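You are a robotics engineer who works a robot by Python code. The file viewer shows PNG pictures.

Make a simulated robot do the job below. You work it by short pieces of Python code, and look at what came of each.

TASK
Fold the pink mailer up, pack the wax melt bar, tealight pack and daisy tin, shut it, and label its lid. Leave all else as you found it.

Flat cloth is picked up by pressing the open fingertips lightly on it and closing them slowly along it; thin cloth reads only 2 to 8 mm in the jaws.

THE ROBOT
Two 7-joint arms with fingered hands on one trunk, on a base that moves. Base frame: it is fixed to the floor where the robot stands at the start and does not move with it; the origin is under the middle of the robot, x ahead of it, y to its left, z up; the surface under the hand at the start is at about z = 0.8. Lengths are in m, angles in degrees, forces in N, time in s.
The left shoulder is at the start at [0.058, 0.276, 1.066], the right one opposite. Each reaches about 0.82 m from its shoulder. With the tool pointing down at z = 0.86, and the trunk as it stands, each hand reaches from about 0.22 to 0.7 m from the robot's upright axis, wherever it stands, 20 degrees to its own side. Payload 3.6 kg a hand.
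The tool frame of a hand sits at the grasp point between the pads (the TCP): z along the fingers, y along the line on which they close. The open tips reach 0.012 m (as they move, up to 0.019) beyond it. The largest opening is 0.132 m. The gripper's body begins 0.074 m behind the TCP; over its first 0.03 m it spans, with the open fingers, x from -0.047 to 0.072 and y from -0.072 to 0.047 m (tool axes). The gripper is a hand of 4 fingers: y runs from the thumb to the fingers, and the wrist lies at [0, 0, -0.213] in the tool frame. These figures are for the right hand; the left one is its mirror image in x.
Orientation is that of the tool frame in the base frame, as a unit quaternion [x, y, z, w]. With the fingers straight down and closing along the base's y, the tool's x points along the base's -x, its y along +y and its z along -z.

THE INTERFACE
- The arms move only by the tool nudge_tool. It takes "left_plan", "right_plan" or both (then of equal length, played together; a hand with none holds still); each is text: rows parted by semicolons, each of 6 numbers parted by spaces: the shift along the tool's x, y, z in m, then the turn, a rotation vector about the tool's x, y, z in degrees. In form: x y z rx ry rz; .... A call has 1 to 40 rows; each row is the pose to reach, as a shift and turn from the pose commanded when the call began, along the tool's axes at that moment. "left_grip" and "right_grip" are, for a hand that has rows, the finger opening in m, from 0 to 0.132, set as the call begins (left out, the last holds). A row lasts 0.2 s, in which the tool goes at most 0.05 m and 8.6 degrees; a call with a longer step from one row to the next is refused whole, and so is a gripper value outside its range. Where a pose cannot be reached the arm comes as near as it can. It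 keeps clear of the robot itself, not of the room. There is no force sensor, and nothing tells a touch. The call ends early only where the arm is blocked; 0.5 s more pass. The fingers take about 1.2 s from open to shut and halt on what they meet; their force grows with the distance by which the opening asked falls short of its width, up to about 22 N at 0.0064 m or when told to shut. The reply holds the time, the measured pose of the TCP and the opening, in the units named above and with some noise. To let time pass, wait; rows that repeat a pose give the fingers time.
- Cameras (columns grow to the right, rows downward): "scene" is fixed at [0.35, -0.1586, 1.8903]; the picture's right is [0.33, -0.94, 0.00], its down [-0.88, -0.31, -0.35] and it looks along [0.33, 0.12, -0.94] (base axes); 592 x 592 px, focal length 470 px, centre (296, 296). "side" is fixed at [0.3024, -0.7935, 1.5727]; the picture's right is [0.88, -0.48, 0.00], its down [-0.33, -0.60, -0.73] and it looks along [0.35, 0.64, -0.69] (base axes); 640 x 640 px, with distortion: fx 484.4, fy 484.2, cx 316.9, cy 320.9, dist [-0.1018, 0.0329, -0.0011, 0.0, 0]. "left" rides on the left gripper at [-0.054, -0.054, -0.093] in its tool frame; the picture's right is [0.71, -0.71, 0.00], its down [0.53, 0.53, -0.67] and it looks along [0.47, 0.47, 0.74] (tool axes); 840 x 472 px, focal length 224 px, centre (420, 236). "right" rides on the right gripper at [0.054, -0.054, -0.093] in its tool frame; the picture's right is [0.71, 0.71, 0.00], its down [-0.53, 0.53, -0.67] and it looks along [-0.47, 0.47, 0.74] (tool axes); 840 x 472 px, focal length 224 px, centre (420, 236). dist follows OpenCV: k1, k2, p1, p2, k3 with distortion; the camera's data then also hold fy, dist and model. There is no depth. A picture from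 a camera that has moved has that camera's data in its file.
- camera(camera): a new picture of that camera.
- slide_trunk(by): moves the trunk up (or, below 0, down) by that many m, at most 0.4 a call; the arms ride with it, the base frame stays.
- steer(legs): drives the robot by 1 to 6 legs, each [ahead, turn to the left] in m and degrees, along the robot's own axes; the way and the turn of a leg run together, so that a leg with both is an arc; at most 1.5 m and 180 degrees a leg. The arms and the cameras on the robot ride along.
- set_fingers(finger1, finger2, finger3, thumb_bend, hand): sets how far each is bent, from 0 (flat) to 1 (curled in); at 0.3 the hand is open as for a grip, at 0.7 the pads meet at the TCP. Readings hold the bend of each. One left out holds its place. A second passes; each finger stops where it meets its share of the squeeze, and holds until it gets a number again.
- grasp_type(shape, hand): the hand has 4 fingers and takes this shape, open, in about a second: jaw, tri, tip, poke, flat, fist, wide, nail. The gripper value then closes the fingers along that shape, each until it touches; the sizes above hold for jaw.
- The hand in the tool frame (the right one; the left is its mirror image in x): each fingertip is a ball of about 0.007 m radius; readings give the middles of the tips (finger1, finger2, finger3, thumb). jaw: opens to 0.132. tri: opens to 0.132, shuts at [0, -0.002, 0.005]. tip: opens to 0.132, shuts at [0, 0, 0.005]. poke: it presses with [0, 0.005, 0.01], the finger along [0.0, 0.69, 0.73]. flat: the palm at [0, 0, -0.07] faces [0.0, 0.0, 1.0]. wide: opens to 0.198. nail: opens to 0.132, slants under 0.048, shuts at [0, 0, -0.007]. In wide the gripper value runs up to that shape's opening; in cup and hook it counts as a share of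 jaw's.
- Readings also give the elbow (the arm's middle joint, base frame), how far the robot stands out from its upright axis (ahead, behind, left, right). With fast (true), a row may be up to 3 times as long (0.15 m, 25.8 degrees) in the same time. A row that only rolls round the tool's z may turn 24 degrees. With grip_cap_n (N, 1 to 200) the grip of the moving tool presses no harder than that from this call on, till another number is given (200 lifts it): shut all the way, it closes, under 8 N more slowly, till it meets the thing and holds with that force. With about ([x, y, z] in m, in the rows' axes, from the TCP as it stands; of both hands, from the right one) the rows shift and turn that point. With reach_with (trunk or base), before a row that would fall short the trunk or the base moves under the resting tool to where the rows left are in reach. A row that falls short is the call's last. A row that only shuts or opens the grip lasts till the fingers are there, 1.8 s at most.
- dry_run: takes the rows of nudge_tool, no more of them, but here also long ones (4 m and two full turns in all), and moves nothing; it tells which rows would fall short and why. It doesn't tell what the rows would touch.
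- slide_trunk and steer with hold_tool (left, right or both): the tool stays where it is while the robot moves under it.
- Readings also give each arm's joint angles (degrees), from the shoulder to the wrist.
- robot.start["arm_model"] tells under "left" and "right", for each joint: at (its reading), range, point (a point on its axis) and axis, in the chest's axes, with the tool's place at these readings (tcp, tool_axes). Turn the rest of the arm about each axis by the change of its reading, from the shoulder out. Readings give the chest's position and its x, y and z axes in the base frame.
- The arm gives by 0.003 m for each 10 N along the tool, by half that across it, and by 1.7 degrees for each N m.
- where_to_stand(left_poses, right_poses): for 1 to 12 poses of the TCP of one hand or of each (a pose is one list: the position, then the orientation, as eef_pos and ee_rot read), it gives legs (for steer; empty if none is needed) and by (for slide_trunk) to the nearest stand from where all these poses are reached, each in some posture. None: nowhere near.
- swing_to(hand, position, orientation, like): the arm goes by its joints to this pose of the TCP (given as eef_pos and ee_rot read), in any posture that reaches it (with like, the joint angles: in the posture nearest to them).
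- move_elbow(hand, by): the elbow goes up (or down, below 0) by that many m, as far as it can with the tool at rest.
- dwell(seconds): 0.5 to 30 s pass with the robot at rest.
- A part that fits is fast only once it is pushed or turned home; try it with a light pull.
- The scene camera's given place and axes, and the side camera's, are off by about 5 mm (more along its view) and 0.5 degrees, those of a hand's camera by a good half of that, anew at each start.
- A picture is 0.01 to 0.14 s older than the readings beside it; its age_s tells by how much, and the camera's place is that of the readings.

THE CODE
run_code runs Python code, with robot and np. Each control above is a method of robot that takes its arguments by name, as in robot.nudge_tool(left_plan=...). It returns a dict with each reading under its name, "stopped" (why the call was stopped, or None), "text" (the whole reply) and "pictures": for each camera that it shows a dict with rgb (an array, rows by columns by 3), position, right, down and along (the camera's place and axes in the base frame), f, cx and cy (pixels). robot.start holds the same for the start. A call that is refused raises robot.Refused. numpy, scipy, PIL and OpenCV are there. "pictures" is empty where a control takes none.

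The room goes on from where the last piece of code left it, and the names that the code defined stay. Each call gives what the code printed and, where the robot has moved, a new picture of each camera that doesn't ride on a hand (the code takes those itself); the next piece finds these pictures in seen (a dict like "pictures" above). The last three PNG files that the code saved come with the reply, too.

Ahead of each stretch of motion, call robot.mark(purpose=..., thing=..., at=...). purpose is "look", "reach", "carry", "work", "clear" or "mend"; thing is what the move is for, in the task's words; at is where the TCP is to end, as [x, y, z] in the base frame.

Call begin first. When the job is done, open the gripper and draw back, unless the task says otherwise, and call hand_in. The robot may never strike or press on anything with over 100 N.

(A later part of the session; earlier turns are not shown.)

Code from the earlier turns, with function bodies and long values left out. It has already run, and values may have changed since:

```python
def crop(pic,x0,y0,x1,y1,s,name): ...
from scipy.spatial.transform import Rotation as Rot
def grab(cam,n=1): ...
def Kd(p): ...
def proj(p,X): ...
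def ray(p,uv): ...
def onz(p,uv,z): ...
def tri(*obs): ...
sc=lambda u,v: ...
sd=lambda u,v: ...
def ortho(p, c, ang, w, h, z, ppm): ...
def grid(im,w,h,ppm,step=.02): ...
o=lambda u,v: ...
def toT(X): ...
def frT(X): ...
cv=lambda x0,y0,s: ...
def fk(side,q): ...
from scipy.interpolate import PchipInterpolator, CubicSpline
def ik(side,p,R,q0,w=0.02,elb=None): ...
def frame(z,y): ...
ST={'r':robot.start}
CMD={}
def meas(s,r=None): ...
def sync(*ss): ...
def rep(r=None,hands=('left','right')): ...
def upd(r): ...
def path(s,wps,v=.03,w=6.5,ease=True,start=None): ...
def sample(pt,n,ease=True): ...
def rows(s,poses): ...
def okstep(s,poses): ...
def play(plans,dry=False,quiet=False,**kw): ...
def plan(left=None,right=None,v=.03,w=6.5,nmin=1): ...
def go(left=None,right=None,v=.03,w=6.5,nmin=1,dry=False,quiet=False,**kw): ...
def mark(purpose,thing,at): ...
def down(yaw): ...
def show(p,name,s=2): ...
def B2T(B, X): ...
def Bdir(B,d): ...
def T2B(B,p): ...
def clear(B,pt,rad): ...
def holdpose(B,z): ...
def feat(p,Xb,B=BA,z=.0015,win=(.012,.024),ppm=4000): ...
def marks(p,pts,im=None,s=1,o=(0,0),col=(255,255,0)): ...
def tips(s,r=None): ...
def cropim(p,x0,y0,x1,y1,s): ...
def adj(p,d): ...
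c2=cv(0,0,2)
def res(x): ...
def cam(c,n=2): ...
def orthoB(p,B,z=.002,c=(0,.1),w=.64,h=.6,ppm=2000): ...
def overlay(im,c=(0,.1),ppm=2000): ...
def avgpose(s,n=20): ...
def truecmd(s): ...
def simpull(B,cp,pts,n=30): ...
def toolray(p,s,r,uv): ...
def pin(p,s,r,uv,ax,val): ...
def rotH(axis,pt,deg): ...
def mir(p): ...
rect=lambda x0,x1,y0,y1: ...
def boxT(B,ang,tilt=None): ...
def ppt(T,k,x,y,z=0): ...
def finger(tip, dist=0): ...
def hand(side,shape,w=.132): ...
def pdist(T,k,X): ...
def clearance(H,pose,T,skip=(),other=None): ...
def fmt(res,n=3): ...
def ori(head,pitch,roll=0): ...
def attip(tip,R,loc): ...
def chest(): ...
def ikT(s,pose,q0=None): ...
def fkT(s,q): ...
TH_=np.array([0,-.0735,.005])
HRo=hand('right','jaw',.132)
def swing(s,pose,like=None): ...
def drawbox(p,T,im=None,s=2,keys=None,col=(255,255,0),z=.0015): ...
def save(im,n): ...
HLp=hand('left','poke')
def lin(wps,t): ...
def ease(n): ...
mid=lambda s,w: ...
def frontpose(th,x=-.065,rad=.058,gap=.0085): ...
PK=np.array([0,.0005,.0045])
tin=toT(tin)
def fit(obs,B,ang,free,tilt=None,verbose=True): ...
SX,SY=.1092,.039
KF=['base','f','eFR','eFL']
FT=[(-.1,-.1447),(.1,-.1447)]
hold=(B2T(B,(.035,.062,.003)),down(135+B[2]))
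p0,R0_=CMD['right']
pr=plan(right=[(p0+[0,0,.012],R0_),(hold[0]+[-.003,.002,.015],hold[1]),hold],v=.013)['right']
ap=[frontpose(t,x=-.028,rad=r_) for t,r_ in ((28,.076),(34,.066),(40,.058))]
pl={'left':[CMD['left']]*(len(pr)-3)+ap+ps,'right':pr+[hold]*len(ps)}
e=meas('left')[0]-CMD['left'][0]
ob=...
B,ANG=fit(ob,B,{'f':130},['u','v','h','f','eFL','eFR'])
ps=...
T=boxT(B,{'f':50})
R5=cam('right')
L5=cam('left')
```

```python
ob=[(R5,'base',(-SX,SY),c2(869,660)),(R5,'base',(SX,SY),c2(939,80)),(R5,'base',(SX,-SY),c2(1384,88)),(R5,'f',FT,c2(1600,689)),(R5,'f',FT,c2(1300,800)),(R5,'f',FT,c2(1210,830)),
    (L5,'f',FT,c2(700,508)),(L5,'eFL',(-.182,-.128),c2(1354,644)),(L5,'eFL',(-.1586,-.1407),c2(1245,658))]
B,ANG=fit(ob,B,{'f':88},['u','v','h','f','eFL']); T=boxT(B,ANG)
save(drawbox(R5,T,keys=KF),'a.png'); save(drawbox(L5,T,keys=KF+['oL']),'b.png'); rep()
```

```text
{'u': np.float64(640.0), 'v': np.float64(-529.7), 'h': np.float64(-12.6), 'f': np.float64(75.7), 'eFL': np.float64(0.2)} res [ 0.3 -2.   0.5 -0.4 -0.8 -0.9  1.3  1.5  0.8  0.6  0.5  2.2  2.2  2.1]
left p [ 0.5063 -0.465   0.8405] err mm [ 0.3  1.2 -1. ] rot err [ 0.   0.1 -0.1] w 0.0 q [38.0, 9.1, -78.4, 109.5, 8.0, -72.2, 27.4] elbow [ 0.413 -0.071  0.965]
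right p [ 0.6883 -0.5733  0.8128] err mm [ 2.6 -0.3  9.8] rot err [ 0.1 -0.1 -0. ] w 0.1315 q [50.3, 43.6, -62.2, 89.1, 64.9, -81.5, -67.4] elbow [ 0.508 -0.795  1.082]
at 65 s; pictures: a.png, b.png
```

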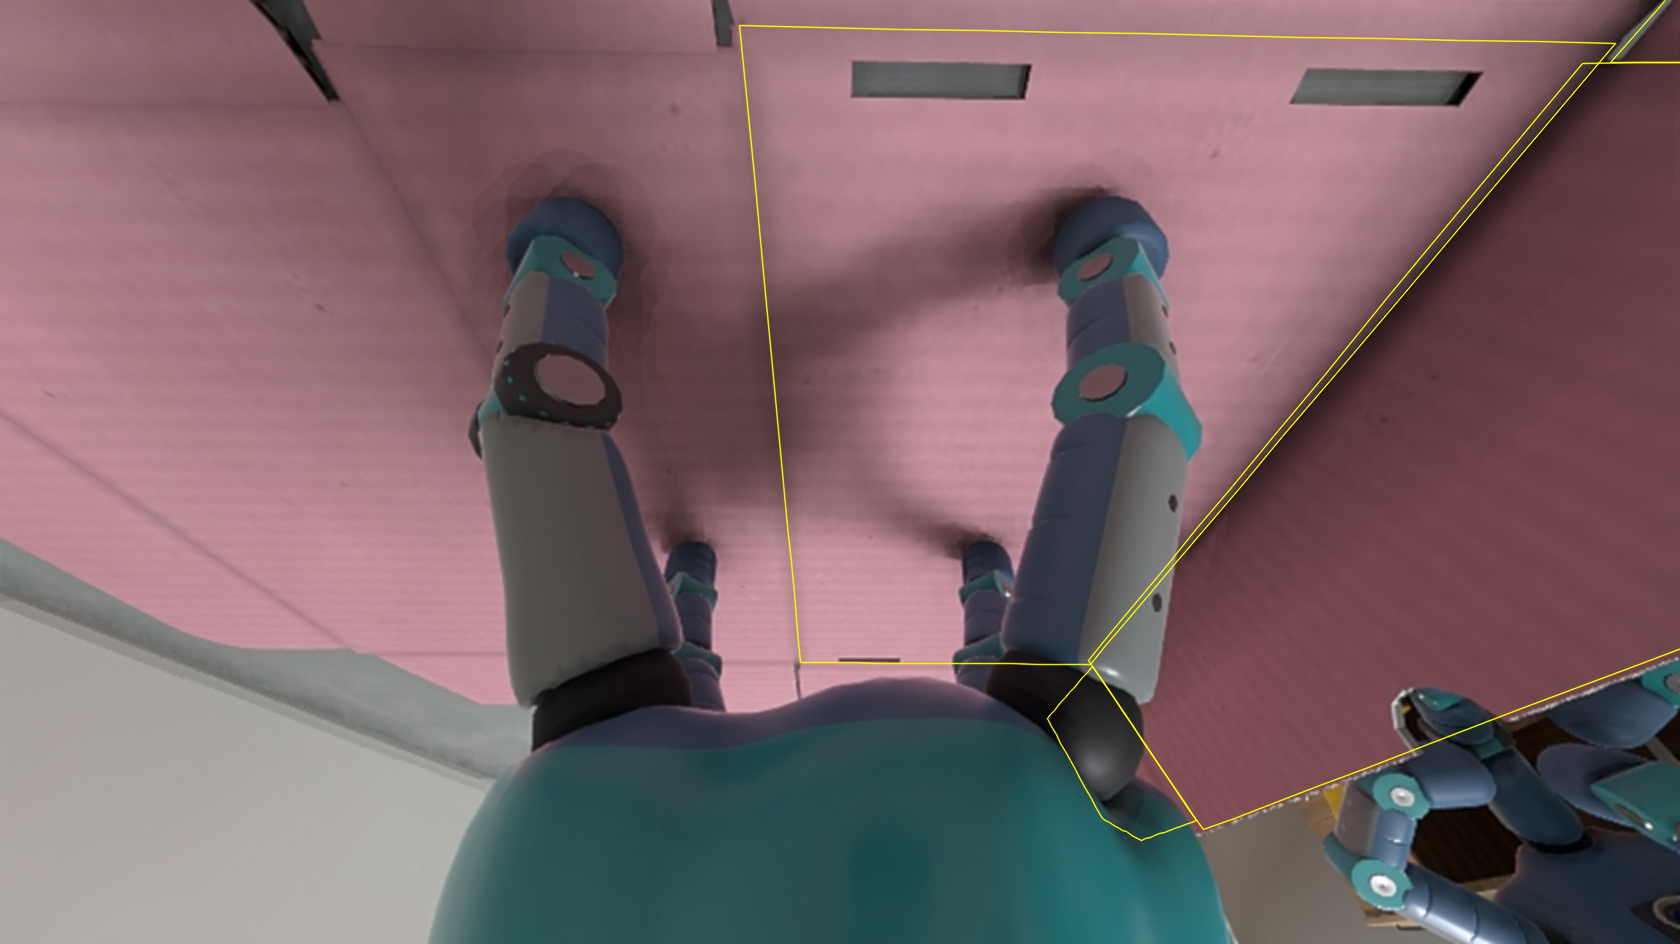

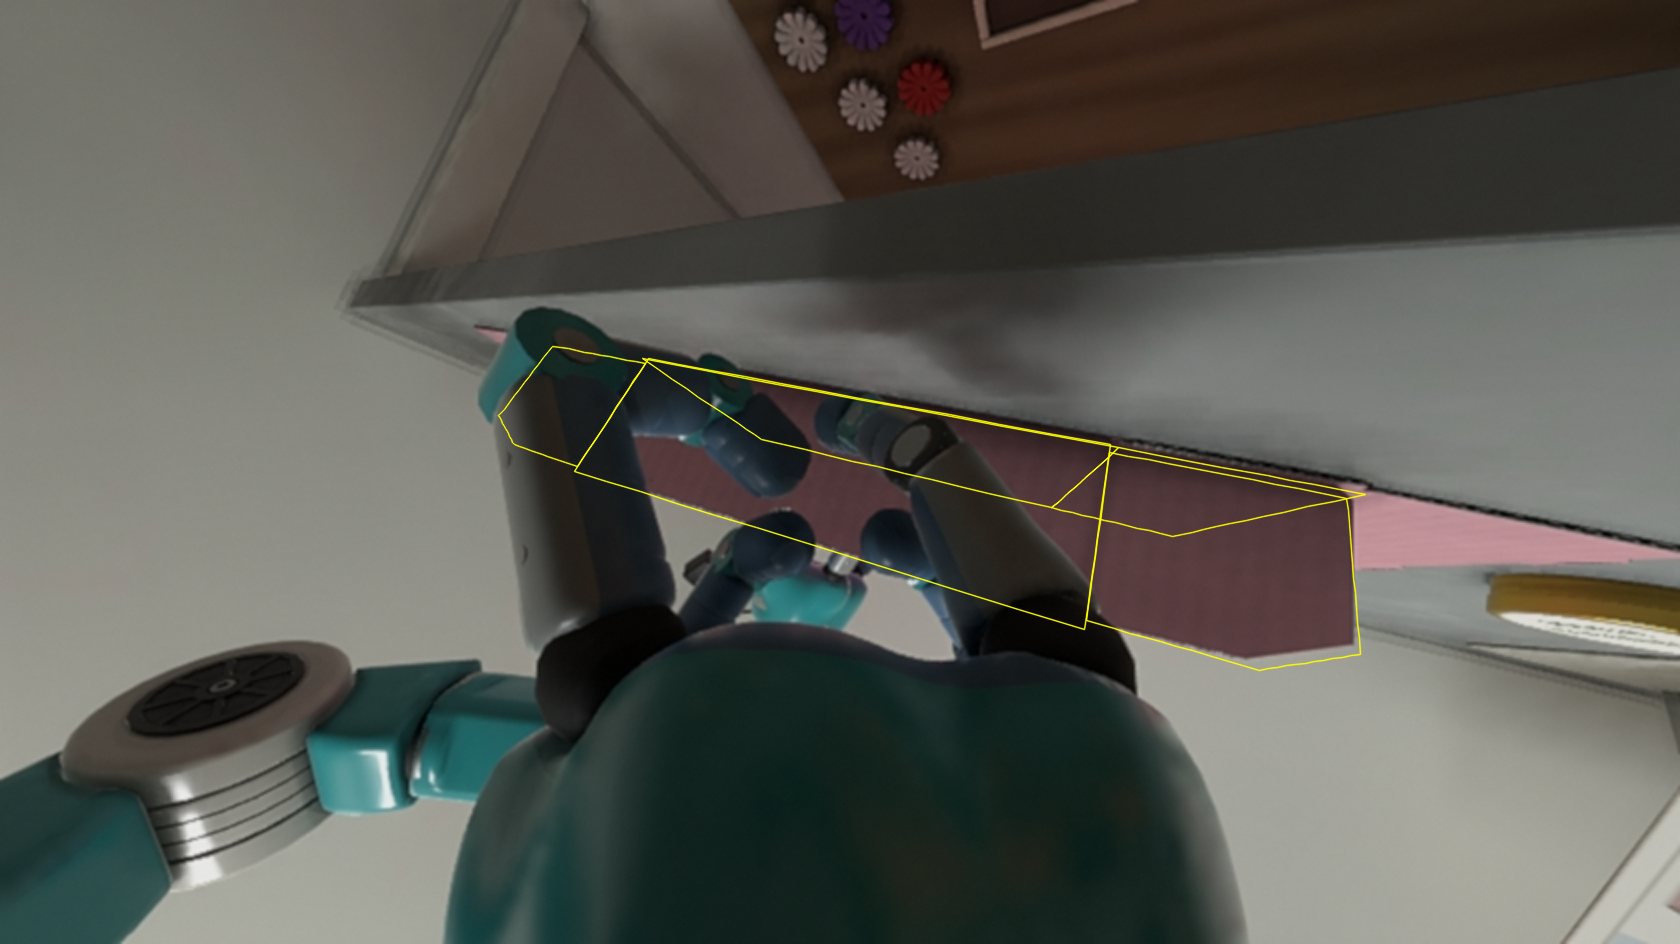

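```python
ANG={'f':77}; T=boxT(B,ANG); h=B[2]
BC_=np.array([.5225,-.44,0.]); BM=np.array([.572,-.505,-5.])
fB=PchipInterpolator([0,.5,1],[B,BM,BC_])
def Lpull(Bx,x,y,z): return attip(B2T(Bx,(x,y,z)),ori(-72+Bx[2],72,0),PK)
def Rpull(Bx,x,y,z): return attip(B2T(Bx,(x,y,z)),ori(140+Bx[2],80,0),TH_)
for t in np.linspace(0,1,9):
    Bx=fB(t); Tx=boxT(Bx,ANG); print(np.round(Bx,3),round(clear(Bx,tin,.03),3),round(clear(Bx,(.878,-.301),0),3),fmt(clearance(HLp,Lpull(Bx,-.2,.075,.007),Tx,skip=[('th','*')]),2),'|',fmt(clearance(HRo,Rpull(Bx,.187,.079,.007),Tx,skip=[('th','*')]),2))
wl=[attip(B2T(B,(-.075,-.135,.095)),ori(-52,52,15),PK),attip(B2T(B,(-.16,-.02,.105)),ori(-72,66,5),PK),Lpull(B,-.2,.08,.04),Lpull(B,-.202,.085,.0055)]
p0,R0_=CMD['right']
wr=[(p0+[.002,0,.022],R0_),Rpull(B,.185,.092,.028),Rpull(B,.196,.090,.005)]
pl=plan(left=wl,right=wr,v=.024)
for i in range(0,len(pl['left'])): print(i,fmt(clearance(HLp,pl['left'][i],T,other=(HRo,pl['right'][i])),2),'|',fmt(clearance(HRo,pl['right'][i],T),2))
r=play(pl,dry=True); print(ikT('right',wr[-1]))
```

```text
[  0.64   -0.53  -12.626] 0.012 0.108 f1m/iL:17 f1m/sL:17 | f1tip/iR:10 f3tip/base:10
[  0.621  -0.527 -10.461] 0.013 0.102 f1m/iL:17 f1m/sL:17 | f1tip/iR:10 f3tip/base:10
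[ 0.603 -0.521 -8.451] 0.009 0.092 f1m/iL:17 f1m/sL:17 | f1tip/iR:10 f3tip/base:10
[ 0.587 -0.514 -6.622] 0.006 0.078 f1m/iL:17 f1m/sL:17 | f1tip/iR:10 f3tip/base:10
[ 0.572 -0.505 -5.   ] 0.017 0.069 f1m/iL:17 f1m/sL:17 | f1tip/iR:10 f3tip/base:10
[ 0.558 -0.494 -3.542] 0.034 0.065 f3m/tin:16 f1m/iL:17 | f1tip/iR:10 f3tip/base:10
[ 0.545 -0.479 -2.206] 0.046 0.069 f3m/tin:9 f1m/iL:17 | f1tip/iR:10 f3tip/base:10
[ 0.533 -0.46  -1.017] 0.035 0.065 f1m/iL:17 f1m/sL:17 | f1tip/iR:10 f3tip/base:10
[ 0.522 -0.44   0.   ] 0.021 0.04 f1m/iL:17 f1m/sL:17 | f1tip/iR:10 f3tip/base:10
0 f3m/f:29 f3p/eFL:38 | f1tip/base:-4 f3tip/b:-4
1 f3m/f:36 f3m/eFL:45 | f1tip/base:5 f3tip/b:5
2 thtip/f:44 f3m/eFL:49 | thtip/b:10 f1tip/base:11
3 thtip/f:42 f3m/eFL:49 | thtip/b:13 f1tip/base:14
4 thtip/f:34 thtip/eFL:40 | thtip/b:15 f1tip/base:18
5 thtip/f:26 thtip/eFL:28 | thtip/b:17 thtip/eBR:19
6 thtip/eFL:33 thtip/f:34 | thtip/eBR:18 thtip/b:18
7 f1m/eFL:46 f1m/f:49 | thtip/eBR:19 thtip/table:22
8 f1m/eFL:57 f1m/f:66 | thtip/eBR:20 thtip/table:23
9 f1m/eFL:67 f1p/f:79 | thtip/eBR:20 thtip/table:23
10 f1p/eFL:75 thtip/oL:80 | thtip/eBR:20 thtip/table:23
11 thtip/sL:64 thtip/iL:64 | thtip/eBR:19 thtip/table:22
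12 thtip/iL:47 thtip/sL:47 | thtip/eBR:18 thtip/table:21
13 thtip/iL:33 thtip/sL:33 | thtip/eBR:13 thtip/table:15
14 thtip/table:17 thtip/iL:18 | thtip/table:6 thtip/eBR:7
15 thtip/table:-0 thd/iL:8 | thtip/table:-2 thtip/eBR:5
dry: every row is in reach
left fingertips at the last pose, as now bent (base frame): [[0.796, -0.201, 0.835], [0.821, -0.214, 0.841], [0.834, -0.191, 0.835], [0.818, -0.205, 0.805]]
right fingertips at the last pose, as now bent (base frame): [[0.707, -0.609, 0.817], [0.702, -0.506, 0.829], [0.804, -0.5, 0.817], [0.809, -0.603, 0.804]]
(array([ 39.3196,  62.1638, -54.8819,  95.6219,  79.6951, -76.2154, -87.2008]), np.float64(0.006010693314619566), array([ 0.4407, -0.8812,  1.1075]))
at 65 s; pictures: scene, side
```

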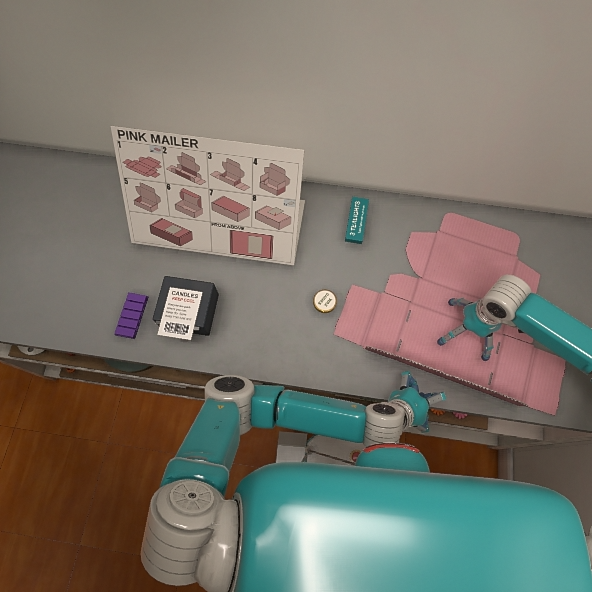

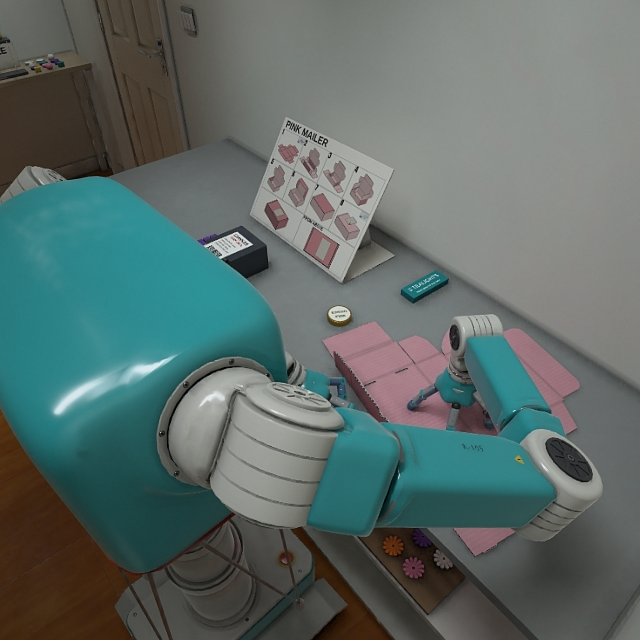

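```python
mark('reach','pink mailer',wl[-1][0])
play(pl); print(T2B(B,tips('left')[3]),T2B(B,tips('right')[3]))
wl=[Lpull(fB(t),-.2,.0745,.0052) for t in (0,.25,.5,.75,1)]; wr=[Rpull(fB(t),.1865,.0785,.005) for t in (0,.25,.5,.75,1)]
pl={'left':[mid('left',wl[0]),wl[0]]+lin(wl,ease(17)),'right':[mid('right',wr[0]),wr[0]]+lin(wr,ease(17))}
r=play(pl,dry=True); assert 'every row' in r['text']
mark('work','pink mailer',wr[-1][0])
play(pl)
B=BC_.copy(); T=boxT(B,ANG)
R5=cam('right'); L5=cam('left'); S5=cam('scene'); save(drawbox(R5,T),'a.png'); save(drawbox(L5,T),'b.png'); save(drawbox(S5,T,s=5)[1100:2400,1250:2800],'c.png')
```

```text
TEXT ["left joints allow a turn about the tool's z of: [110.0, -230.0]", "right joints allow a turn about the tool's z of: [280.0, -80.0]"]
left p [ 0.7685 -0.3506  0.8103] err mm [ 1.6 -1.3  0.7] rot err [-0.   0.1 -0.1] w 0.0 q [71.5, -4.4, -54.4, 16.2, 75.9, -64.9, -62.7] elbow [ 0.509 -0.179  1.11 ]
right p [ 0.6417 -0.6813  0.8241] err mm [0.1 2.5 1.4] rot err [ 0.  -0.4 -0.1] w 0.1312 q [39.1, 62.5, -54.4, 96.7, 79.3, -76.3, -86.4] elbow [ 0.441 -0.884  1.107]
[-0.1994  0.0873  0.0067] [0.1935 0.0891 0.0069]
dry: every row is in reach
left fingertips at the last pose, as now bent (base frame): [[0.608, -0.128, 0.835], [0.635, -0.135, 0.841], [0.643, -0.109, 0.835], [0.631, -0.128, 0.806]]
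right fingertips at the last pose, as now bent (base frame): [[0.607, -0.533, 0.817], [0.581, -0.436, 0.83], [0.679, -0.407, 0.817], [0.705, -0.506, 0.804]]
TEXT ["left joints allow a turn about the tool's z of: [300.0, -230.0]", "right joints allow a turn about the tool's z of: [260.0, -100.0]"]
left p [ 0.5992 -0.2401  0.8117] err mm [ 2.8 -1.9  2.4] rot err [-0.5 -0.3 -0.3] w 0.0 q [43.0, 37.7, -61.8, 104.5, 57.2, -70.8, -9.2] elbow [0.427 0.069 1.037]
right p [ 0.5463 -0.5817  0.8233] err mm [ 0.1 -1.2  0.6] rot err [-0.2 -0.2 -0.1] w 0.131 q [38.2, 56.2, -60.4, 117.7, 68.4, -81.0, -72.0] elbow [ 0.447 -0.862  1.08 ]
at 73 s; pictures: scene, side, a.png, b.png, c.png
```

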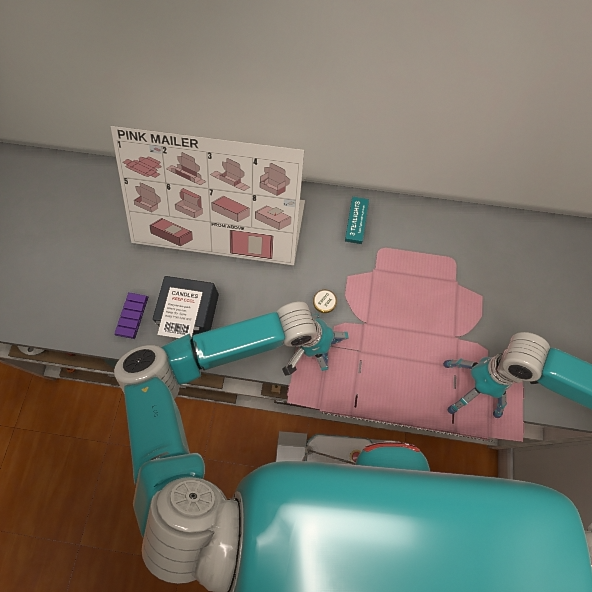

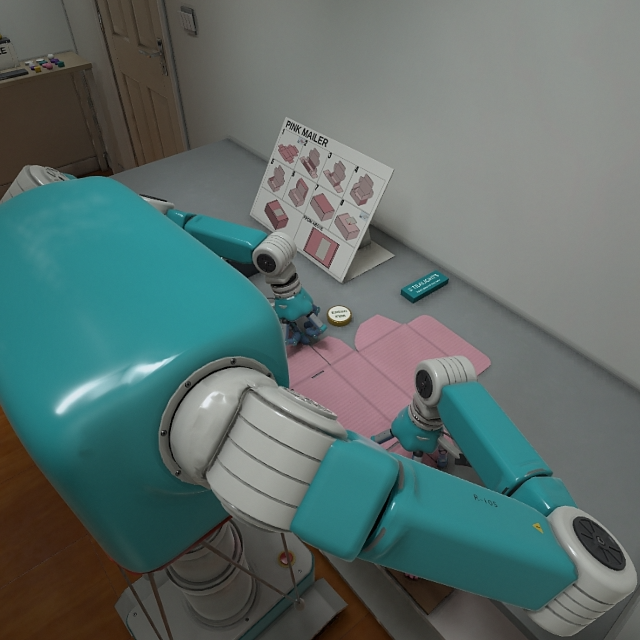

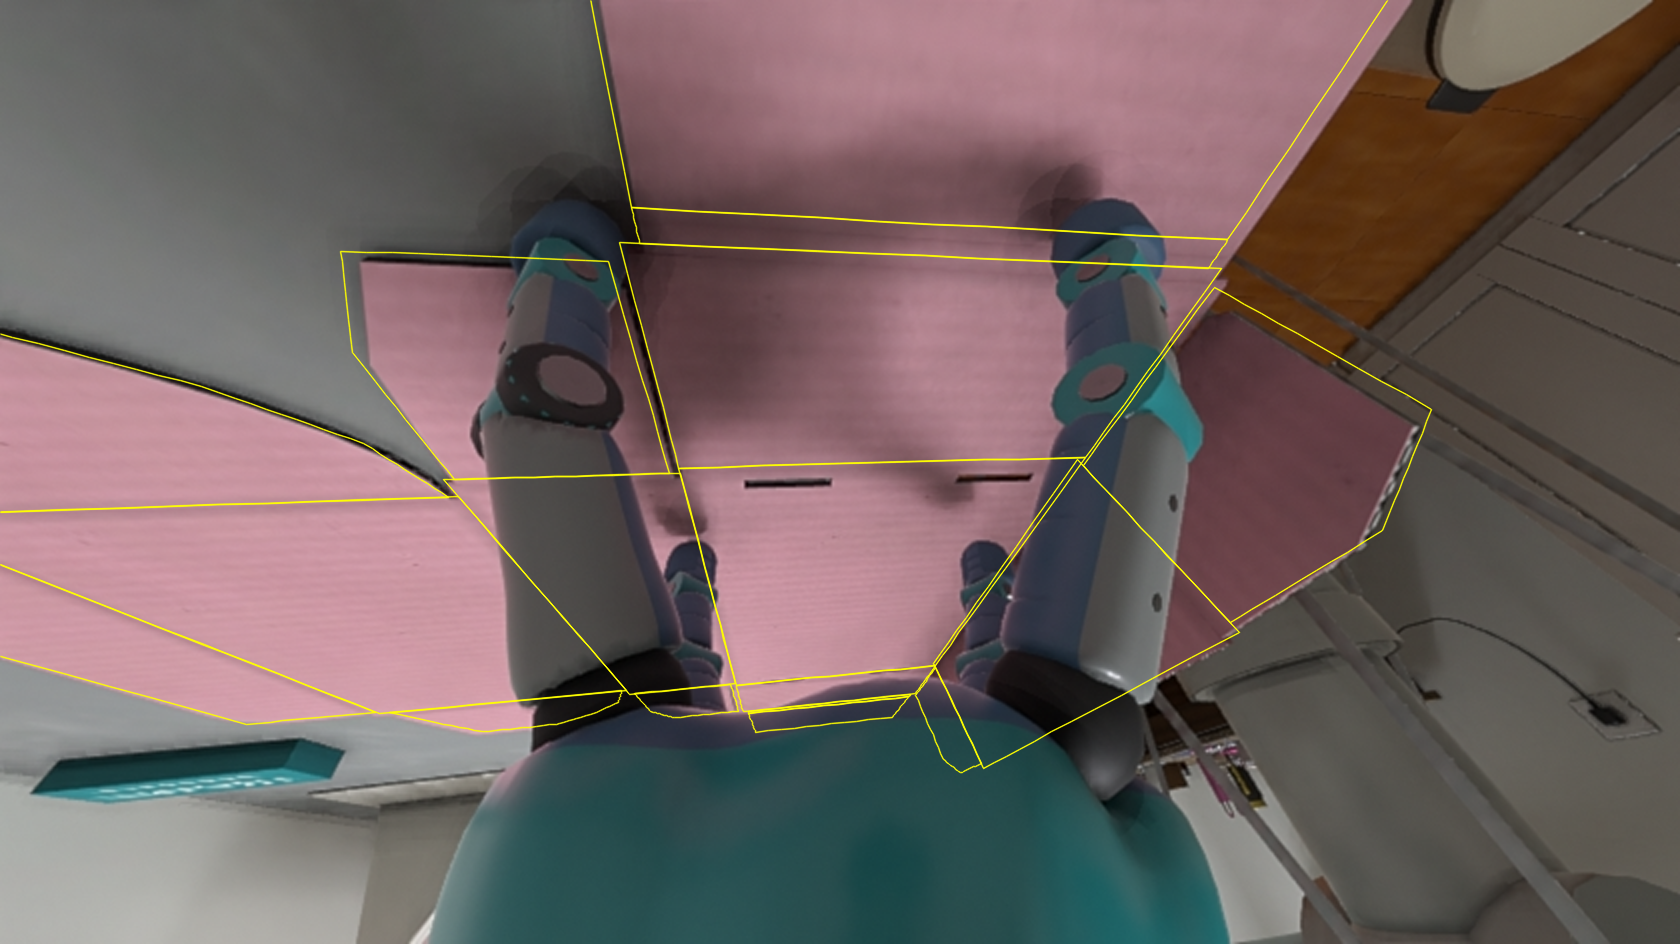

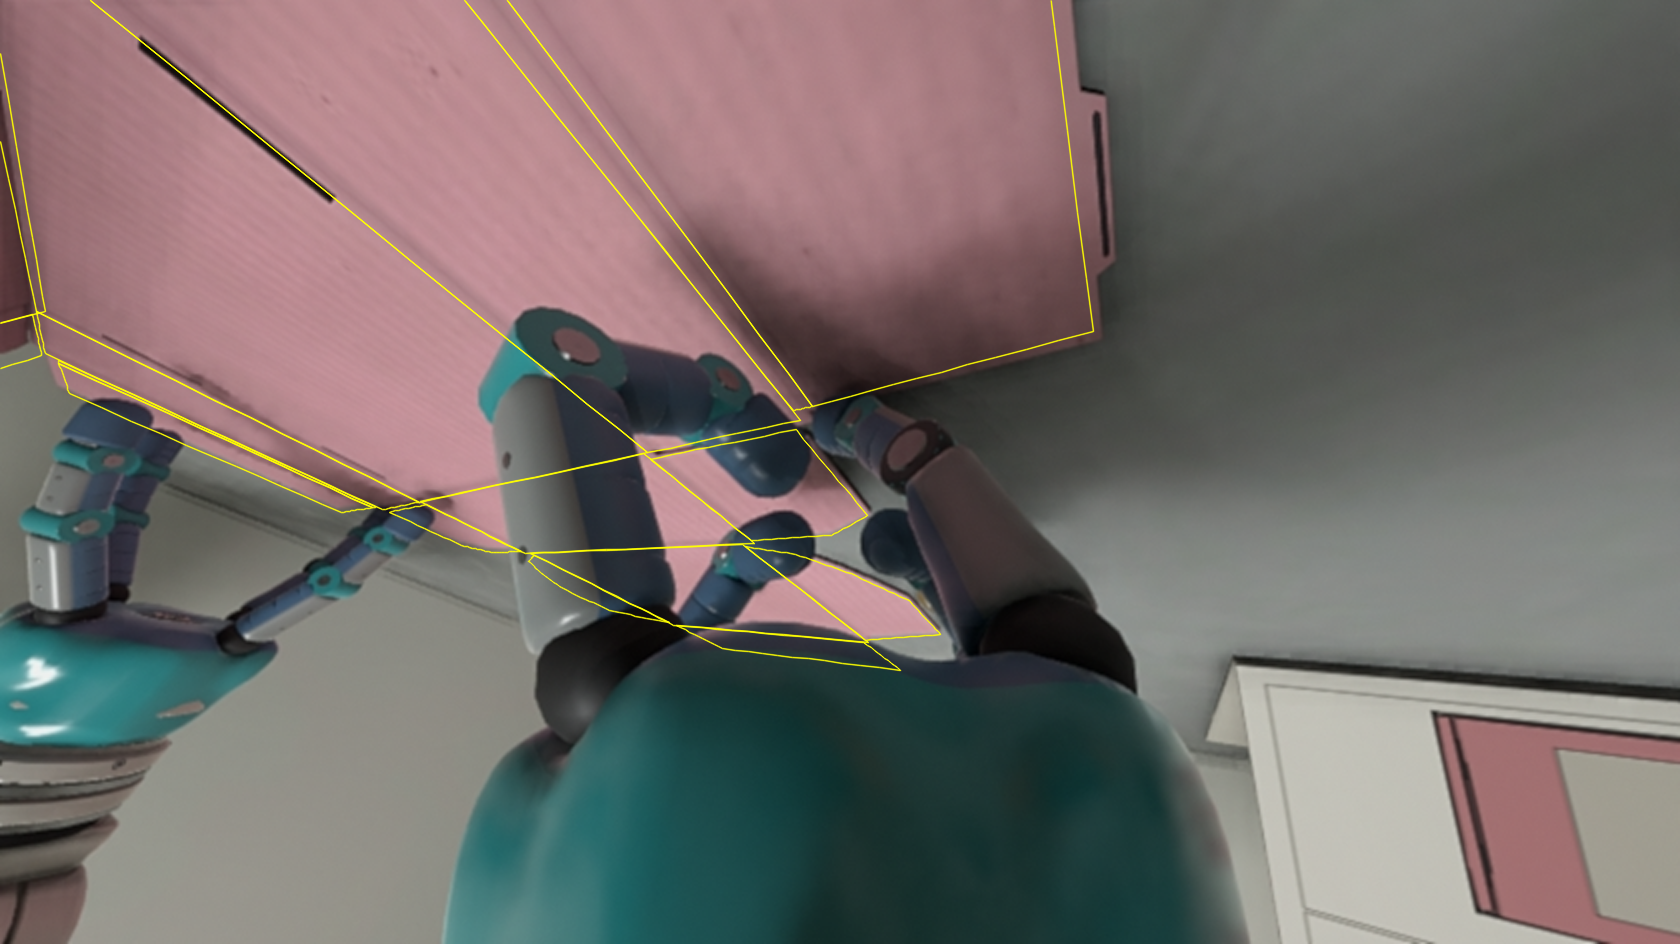

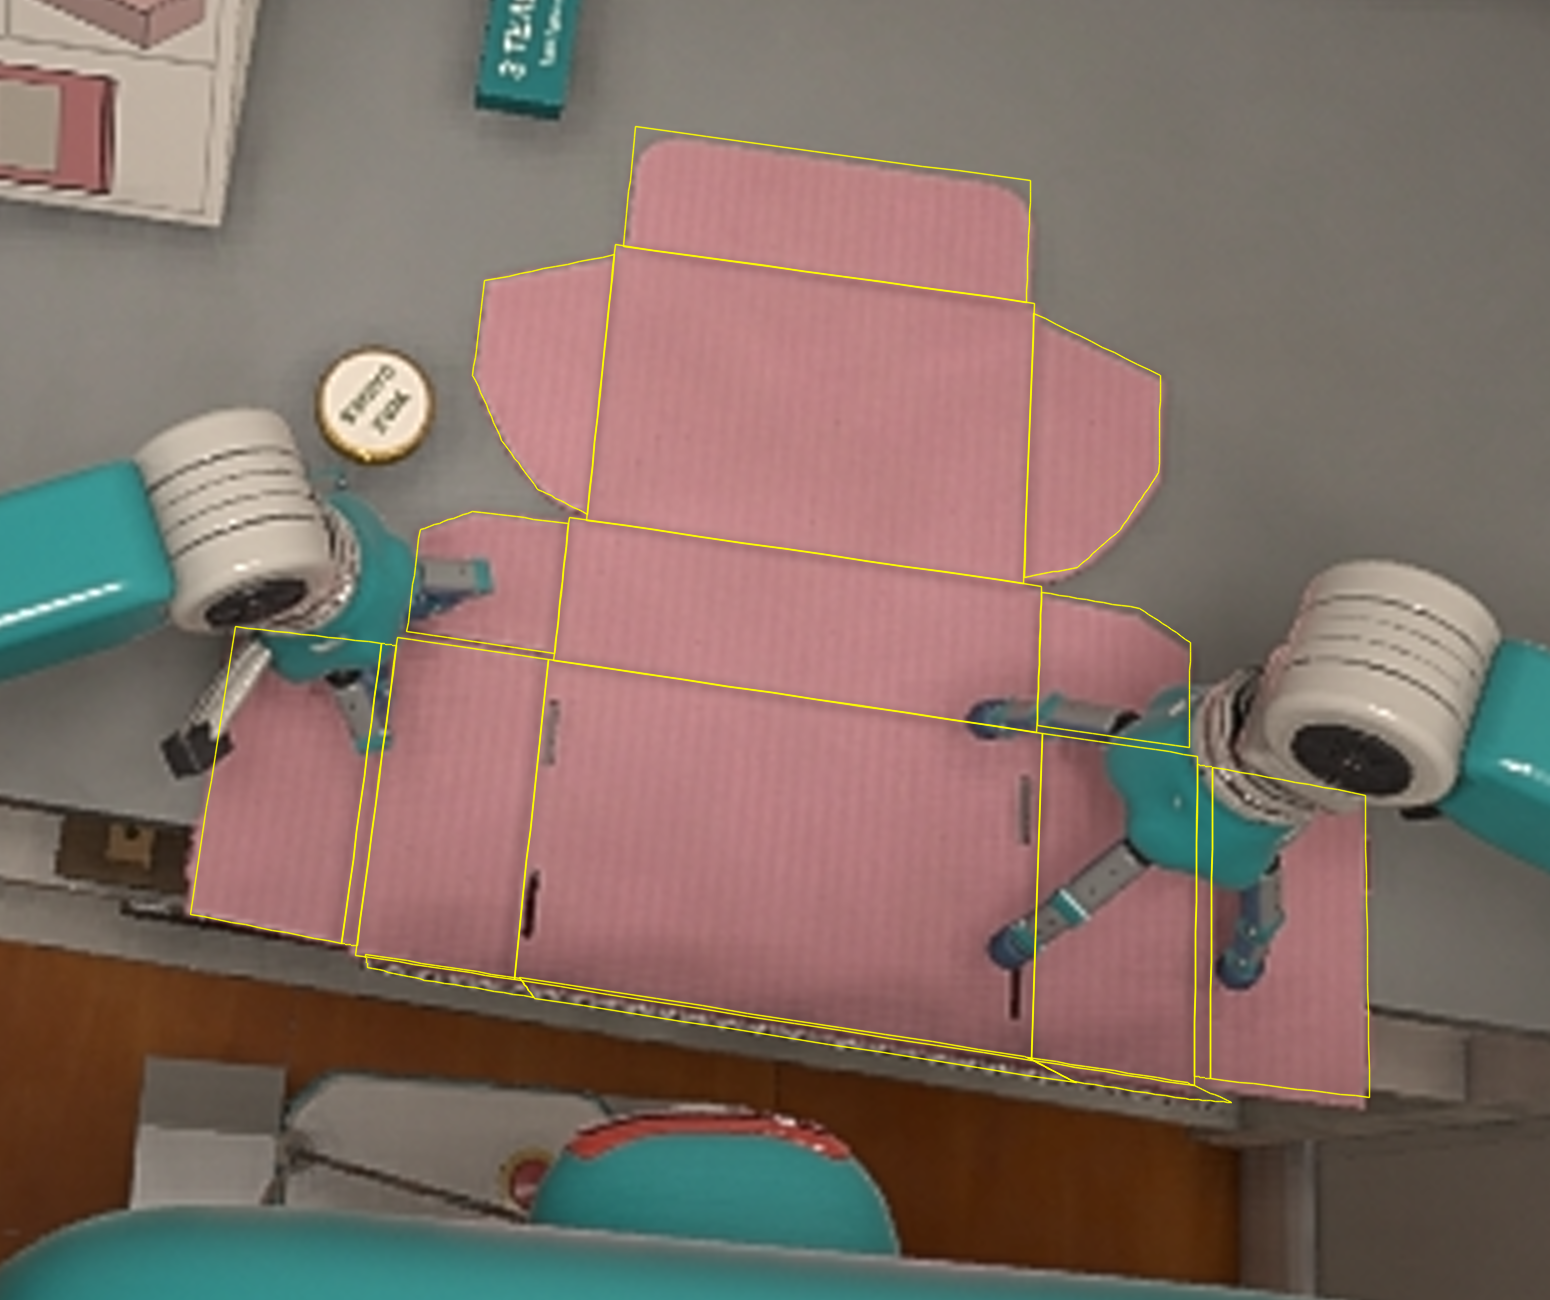

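```python
B=np.array([.5222,-.4395,-.35]); ANG={'f':78}
HR11=hand('right','jaw',.11); WF=.05; HLf=hand('left','jaw',WF)
def holdT(T,x,y,z,yaw=135):
    M=T['base']; return ((M@[x,y,z,1])[:3],M[:3,:3]@down(yaw))
def fork(T,x,y,a,b,roll,off=0,k='lid'):
    M=T[k][:3,:3]; a,b=np.radians([a,b]); z=M@[np.cos(a)*np.cos(b),np.cos(a)*np.sin(b),-np.sin(a)]
    R=frame(z,M[:,2])@Rot.from_euler('z',roll,degrees=True).as_matrix(); return (ppt(T,k,x,y,off),R)
for roll in(-45,-135):
  print('roll',roll); q=np.array(ST['r']['left_joint angles'])
  for tl,b_,l_,a,b,x in [(25,-12,-6,15,5,-.215),(25,-12,-6,15,5,-.15),(25,-12,-6,15,5,-.10),(12,8,0,14,4,-.10),(0,30,5,12,2,-.10),(0,60,8,6,-4,-.10),(0,90,5,0,-8,-.10),(0,110,-18,0,-8,-.10),(0,128,-36,0,-8,-.10)]:
    T=boxT(B,{**ANG,'b':b_,'lid':l_},tl); ps=fork(T,x,.185,a,b,roll); hd=holdT(T,.045,-.02,.014)
    q,e,E=ikT('left',ps,q); print(tl,b_,x,fmt(clearance(HLf,ps,T,other=(HR11,hd)),5),np.round(q).astype(int),round(e),np.round(E,2),'|',fmt(clearance(HR11,hd,T,skip=[('','base'),('','table')]),2))
print(ikT('right',holdT(boxT(B,ANG,25),.045,-.02,.012)))
```

```text
roll -45
25 -12 -0.215 wrist/disp:5 thtip/tin:13 thp/table:27 f2tip/wL:36 f1tip/eBL:38 [ 29  21 -19  63 105 -73 -53] 0 [0.39 0.02 0.97] | thtip/f:3 thtip/eFR:18
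25 -12 -0.15 f3m/wL:10 thm/tin:13 thm/eBL:19 cam/iL:23 thp/table:27 [ 30  16 -22  65 101 -67 -49] 0 [ 0.39 -0.02  0.96] | thtip/f:3 thtip/eFR:18
25 -12 -0.1 f3p/wL:4 thp/eBL:7 f1tip/lid:12 thm/b:16 cam/oL:19 [ 32  11 -25  64  98 -62 -48] 0 [ 0.4  -0.04  0.96] | thtip/f:3 thtip/eFR:18
12 8 -0.1 f3p/wL:5 cam/eBL:7 f1tip/lid:12 cam/oL:13 thp/tin:13 [ 31  10 -23  62 100 -62 -64] 0 [ 0.4  -0.05  0.95] | f1tip/f:3 thtip/eFR:18
0 30 -0.1 cam/eBL:3 thp/tin:5 f3p/wL:7 thp/table:7 cam/iL:9 [ 29   8 -21  62 101 -63 -83] 0 [ 0.39 -0.05  0.95] | f1tip/f:3 thtip/eFR:18
0 60 -0.1 palm/wL:5 cam/eBL:6 f3m/lid:13 cam/table:14 cam/iL:15 [  23   10  -21   77  100  -67 -107] 0 [ 0.36 -0.04  0.93] | f1tip/f:3 thtip/eFR:18
0 90 -0.1 palm/wL:2 cam/eBL:11 f2m/lid:14 f1tip/b:20 cam/iL:22 [  16   13  -23   91   96  -68 -127] 0 [ 0.32 -0.02  0.92] | f1tip/f:3 thtip/eFR:18
0 110 -0.1 palm/wL:2 cam/eBL:12 f2m/lid:14 cam/iL:18 f1tip/b:20 [  13   14  -24   95   95  -68 -123] 0 [ 0.3  -0.02  0.92] | wrist/tuck:3 f1tip/f:3
0 128 -0.1 palm/wL:2 cam/iL:7 cam/table:10 cam/sL:13 f3m/lid:14 [  10   15  -25   97   95  -67 -124] 0 [ 0.29 -0.02  0.91] | wrist/tuck:-17 wrist/lid:-10
roll -135
25 -12 -0.215 wrist/disp:5 f3tip/tin:13 f3p/table:27 f1tip/wL:36 thtip/eBL:38 [ 31  25 -25  63 112 -69  36] 0 [0.39 0.03 0.98] | thtip/f:3 thtip/eFR:18
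25 -12 -0.15 f2m/wL:10 f3m/tin:13 f3m/eBL:19 f3p/table:27 thtip/b:29 [ 32  20 -29  65 108 -62  39] 0 [0.4  0.   0.97] | thtip/f:3 thtip/eFR:18
25 -12 -0.1 f2p/wL:4 f3p/eBL:7 thtip/lid:12 f3m/b:16 palm/tin:22 [ 33  15 -31  64 106 -58  41] 0 [ 0.41 -0.03  0.97] | thtip/f:3 thtip/eFR:18
12 8 -0.1 f2p/wL:5 f3p/eBL:9 thtip/lid:12 f3p/tin:13 f3p/table:14 [ 32  13 -29  62 106 -58  25] 0 [ 0.4  -0.04  0.96] | f1tip/f:3 thtip/eFR:18
0 30 -0.1 f3p/tin:5 f2p/wL:7 f3p/table:7 palm/eBL:11 thtip/lid:13 [ 30  11 -26  62 107 -60   6] 0 [ 0.39 -0.04  0.95] | f1tip/f:3 thtip/eFR:18
0 60 -0.1 palm/wL:5 f2m/lid:13 palm/eBL:17 f3m/b:19 f3p/tin:43 [ 24  14 -25  77 105 -63 -18] 0 [ 0.36 -0.02  0.94] | f1tip/f:3 thtip/eFR:18
0 90 -0.1 palm/wL:2 f1m/lid:14 thtip/b:20 thm/eBL:22 thp/oL:67 [ 18  17 -27  91 100 -64 -37] 0 [ 0.33 -0.01  0.93] | f1tip/f:3 thtip/eFR:18
0 110 -0.1 palm/wL:2 f1m/lid:14 thtip/b:20 f3m/eBL:22 cam/eFL:63 [ 15  18 -28  95  99 -63 -34] 0 [ 0.31 -0.    0.92] | wrist/tuck:3 f1tip/f:3
0 128 -0.1 palm/wL:2 f2m/lid:14 f3tip/b:20 f3m/eBL:21 cam/eFL:45 [ 11  18 -29  97  99 -63 -35] 0 [0.29 0.   0.92] | wrist/tuck:-17 wrist/lid:-10
(array([   3.8499,   20.4316,  -53.8675,  130.8115,   -7.7332, -103.5037,   14.5869]), np.float64(0.020465141441673083), array([ 0.2928, -0.7329,  0.9109]))
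at 73 s; pictures: none, as the robot has not moved
```

```python
T=boxT(B,ANG); hold=holdT(T,.045,-.018,.0115)
p0,R0_=CMD['right']
wr=[(p0+[.003,-.002,.018],R0_),holdT(T,.06,-.008,.034),holdT(T,.045,-.018,.02),hold]
Tt=boxT(B,{**ANG,'b':-12,'lid':-6},25); rdy=fork(Tt,-.205,.185,22,5,-135,off=.012)
p0,R0_=CMD['left']
wl=[(p0+[.004,0,.03],R0_),(np.array([.645,-.225,.92]),ori(-80,52,-55))]
pl=plan(left=wl,right=wr,v=.022)
for i in range(0,len(pl['left']),2): print(i,fmt(clearance(HLp,pl['left'][i],T,other=(HRo,pl['right'][i])),2),'|',fmt(clearance(HR11,pl['right'][i],T),3))
print(fmt(clearance(hand('left','jaw'),wl[-1],T),3),fmt(clearance(HLf,rdy,Tt),4))
r=play(pl,dry=True); assert 'every row' in r['text']
mark('reach','pink mailer',hold[0])
play(pl,right_grip=.11)
mark('reach','lid of the mailer',rdy[0])
upd(robot.grasp_type(shape='jaw',hand='left')); print(ST['r']['right_fingertips'],[T2B(B,t) for t in tips('right')])
R5=cam('right'); save(drawbox(R5,T),'a.png')
```

```text
0 thtip/iL:6 thtip/sL:7 | thtip/oR:14 thtip/eBR:14 thtip/sR:15
2 thtip/iL:26 thtip/sL:27 | thtip/oR:16 thtip/sR:16 thtip/iR:16
4 thtip/iL:44 thtip/sL:44 | thtip/sR:17 thtip/iR:17 thtip/oR:18
6 thtip/eBL:63 thtip/iL:63 | thtip/oR:18 thtip/sR:18 thtip/iR:19
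8 f3m/tin:77 thtip/eBL:80 | thtip/oR:20 f3tip/eBR:22 f3tip/b:22
10 f3m/tin:86 thtip/eBL:94 | thtip/oR:20 f3tip/base:21 f3tip/b:22
12 f3m/tin:90 thtip/eBL:104 | f1tip/f:20 thtip/oR:20 f3tip/base:20
14 f3m/tin:92 f3m/table:109 | f1tip/f:19 f3tip/base:19 thtip/eFR:20
16 f3m/tin:91 palm/card:108 | f1tip/base:-4 f2tip/table:-0 thtip/f:4
f3tip/tin:58 f3tip/table:72 thtip/iL:80 f3tip/tin:25 f1tip/wL:33 f3tip/eBL:34 wrist/disp:44
dry: every row is in reach
left fingertips at the last pose, as now bent (base frame): [[0.663, -0.104, 0.951], [0.688, -0.091, 0.948], [0.675, -0.073, 0.932], [0.677, -0.107, 0.916]]
right fingertips at the last pose, as now bent (base frame): [[0.525, -0.343, 0.806], [0.625, -0.325, 0.806], [0.644, -0.426, 0.806], [0.543, -0.444, 0.806]]
TEXT ["left joints allow a turn about the tool's z of: [190.0, -180.0]", "right joints allow a turn about the tool's z of: [150.0, -290.0]"]
left p [ 0.6458 -0.2268  0.9203] err mm [ 0.8 -1.8  0.3] rot err [ 0.4  0.1 -0.1] w 0.0 q [39.4, 41.7, -40.1, 103.6, 78.2, -70.3, 21.1] elbow [0.412 0.097 1.045]
right p [ 0.5041 -0.4847  0.8149] err mm [ 0.2 -0.3  3.4] rot err [ 0.1 -0.2  0.3] w 0.1095 q [34.1, 33.5, -61.7, 121.6, 45.5, -100.6, 38.9] elbow [ 0.453 -0.767  0.996]
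[[0.0624, 0.0003, 0.0047], [-0.0006, 0.0605, 0.0054], [-0.0622, -0.0001, 0.0053], [-0.0002, -0.0609, 0.0053]] [array([ 0.0013, -0.0616,  0.0102]), array([0.003 , 0.0255, 0.01  ]), array([0.0894, 0.0265, 0.0098]), array([ 0.0889, -0.0603,  0.0093])]
at 79 s; pictures: scene, side, a.png
```

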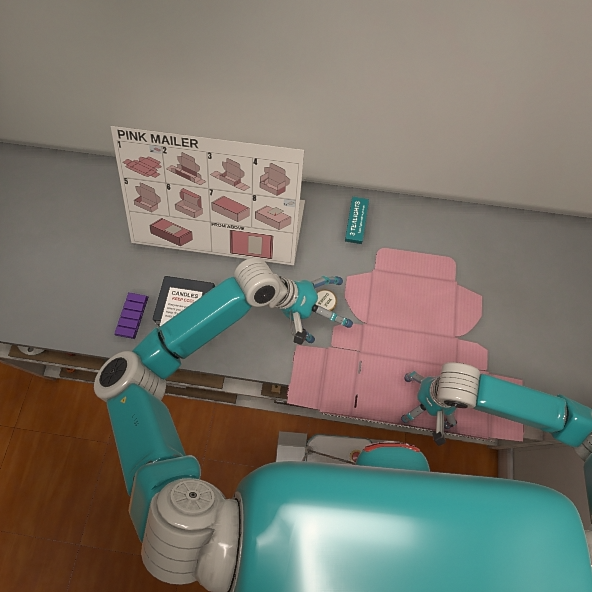

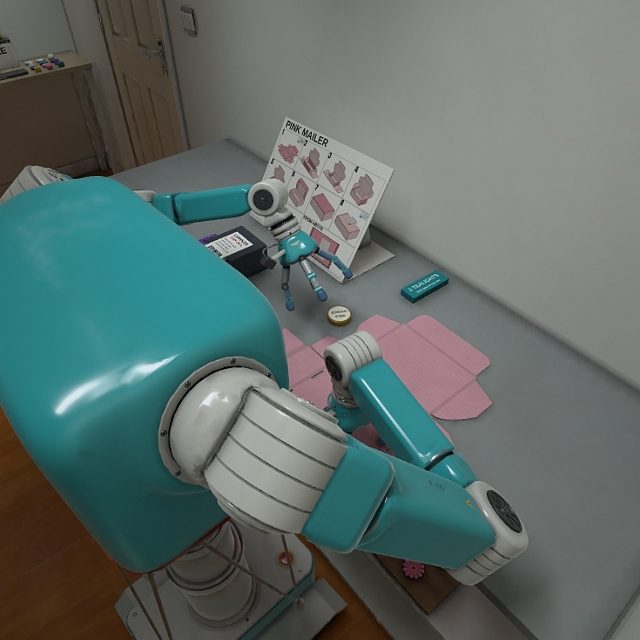

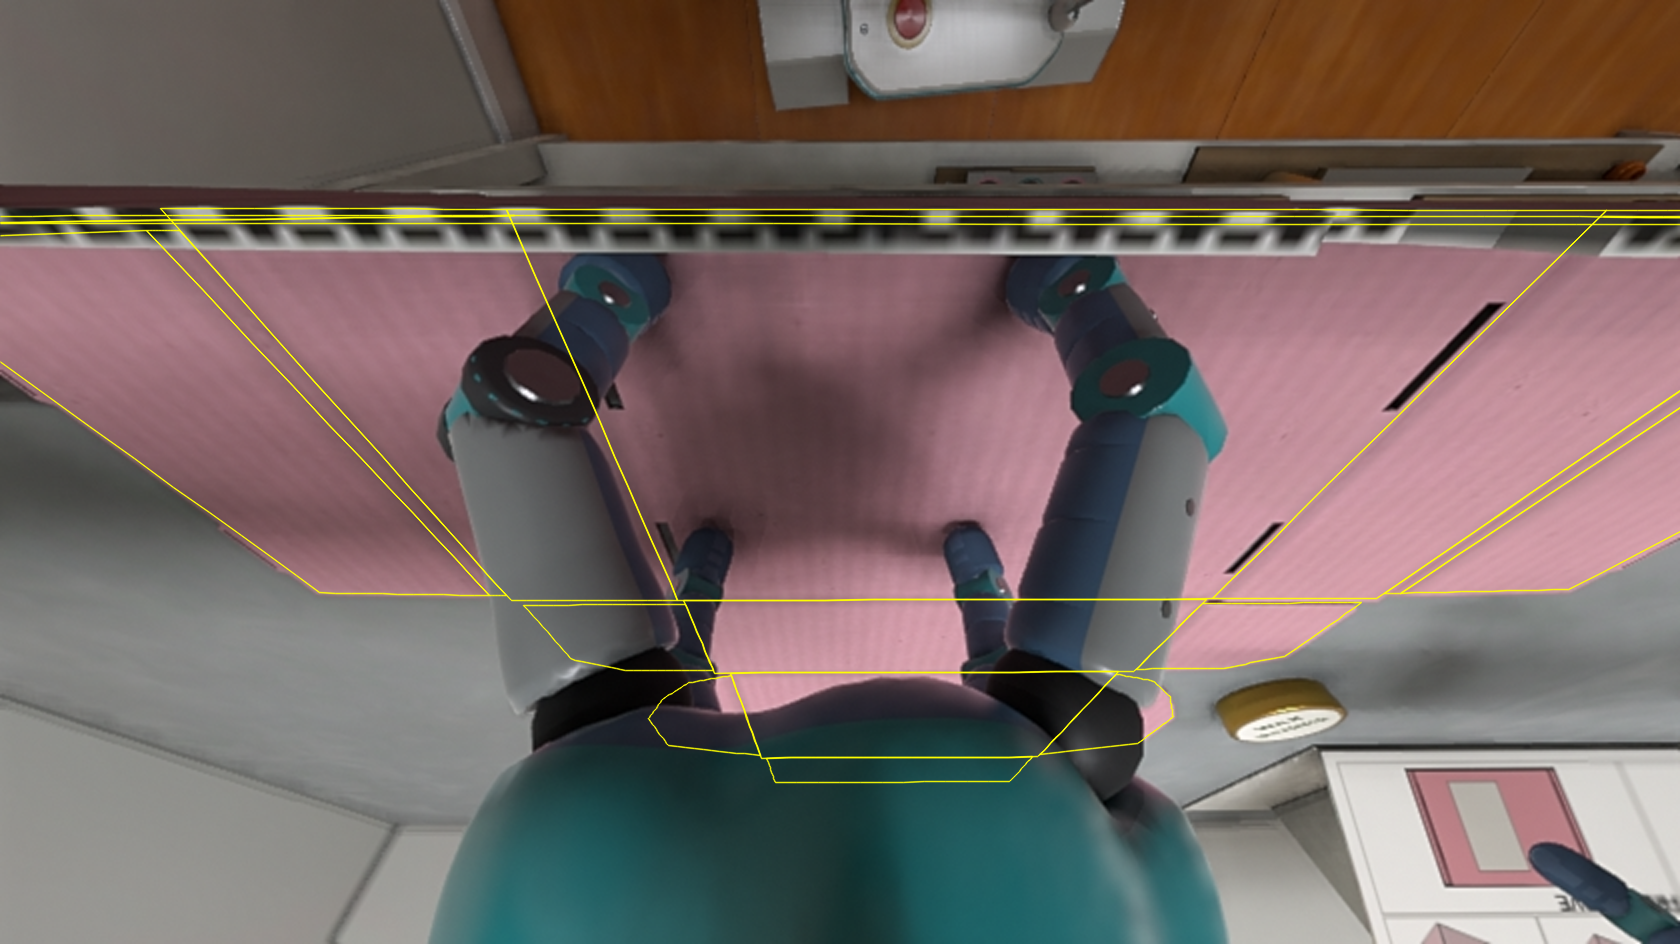

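```python
pl=plan(left=[rdy],v=.02,w=7); n=len(pl['left'])
pl['right']=[holdT(boxT(B,ANG,25*t+1e-6),.045,-.018,.0115) for t in ease(n)]
for i in range(0,n,3): print(i,fmt(clearance(hand('left','jaw',max(WF,.132-.02*i)),pl['left'][i],boxT(B,ANG,25*ease(n)[i]+1e-6)),3))
r=play(pl,dry=True); assert 'every row' in r['text']
mark('work','pink mailer',pl['right'][-1][0])
play(pl,left_grip=WF)
R5=cam('right'); L5=cam('left'); S5=cam('scene'); D5=cam('side'); save(drawbox(R5,Tt),'a.png'); save(drawbox(L5,Tt),'b.png'); save(drawbox(D5,Tt,s=5)[1300:2400,1300:2700],'c.png')
```

```text
0 f3tip/tin:51 f3tip/table:66 thtip/iL:79
3 f3tip/tin:45 f3tip/table:64 f3tip/eBL:65
6 f3tip/tin:37 f3tip/eBL:39 f2tip/wL:39
9 f1tip/wL:18 f3tip/tin:27 thtip/eBL:33
dry: every row is in reach
left fingertips at the last pose, as now bent (base frame): [[0.775, -0.117, 0.928], [0.776, -0.077, 0.835], [0.68, -0.104, 0.823], [0.68, -0.142, 0.915]]
right fingertips at the last pose, as now bent (base frame): [[0.534, -0.349, 0.791], [0.612, -0.336, 0.828], [0.628, -0.421, 0.828], [0.55, -0.434, 0.791]]
TEXT ["left joints allow a turn about the tool's z of: [220.0, -130.0]", "right joints allow a turn about the tool's z of: [180.0, -250.0]"]
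left p [ 0.6938 -0.2357  0.8767] err mm [-0.8 -0.  -0.9] rot err [-0.   0.1  0. ] w 0.0514 q [31.3, 28.4, -29.1, 73.0, 105.7, -63.5, 47.2] elbow [0.393 0.045 0.985]
right p [ 0.4965 -0.4852  0.8171] err mm [-1.7 -0.8  2.7] rot err [0.1 0.1 0.3] w 0.1109 q [31.1, 33.6, -76.4, 132.1, 11.5, -103.0, 48.1] elbow [ 0.43  -0.77   0.983]
at 82 s; pictures: scene, side, a.png, b.png, c.png
```

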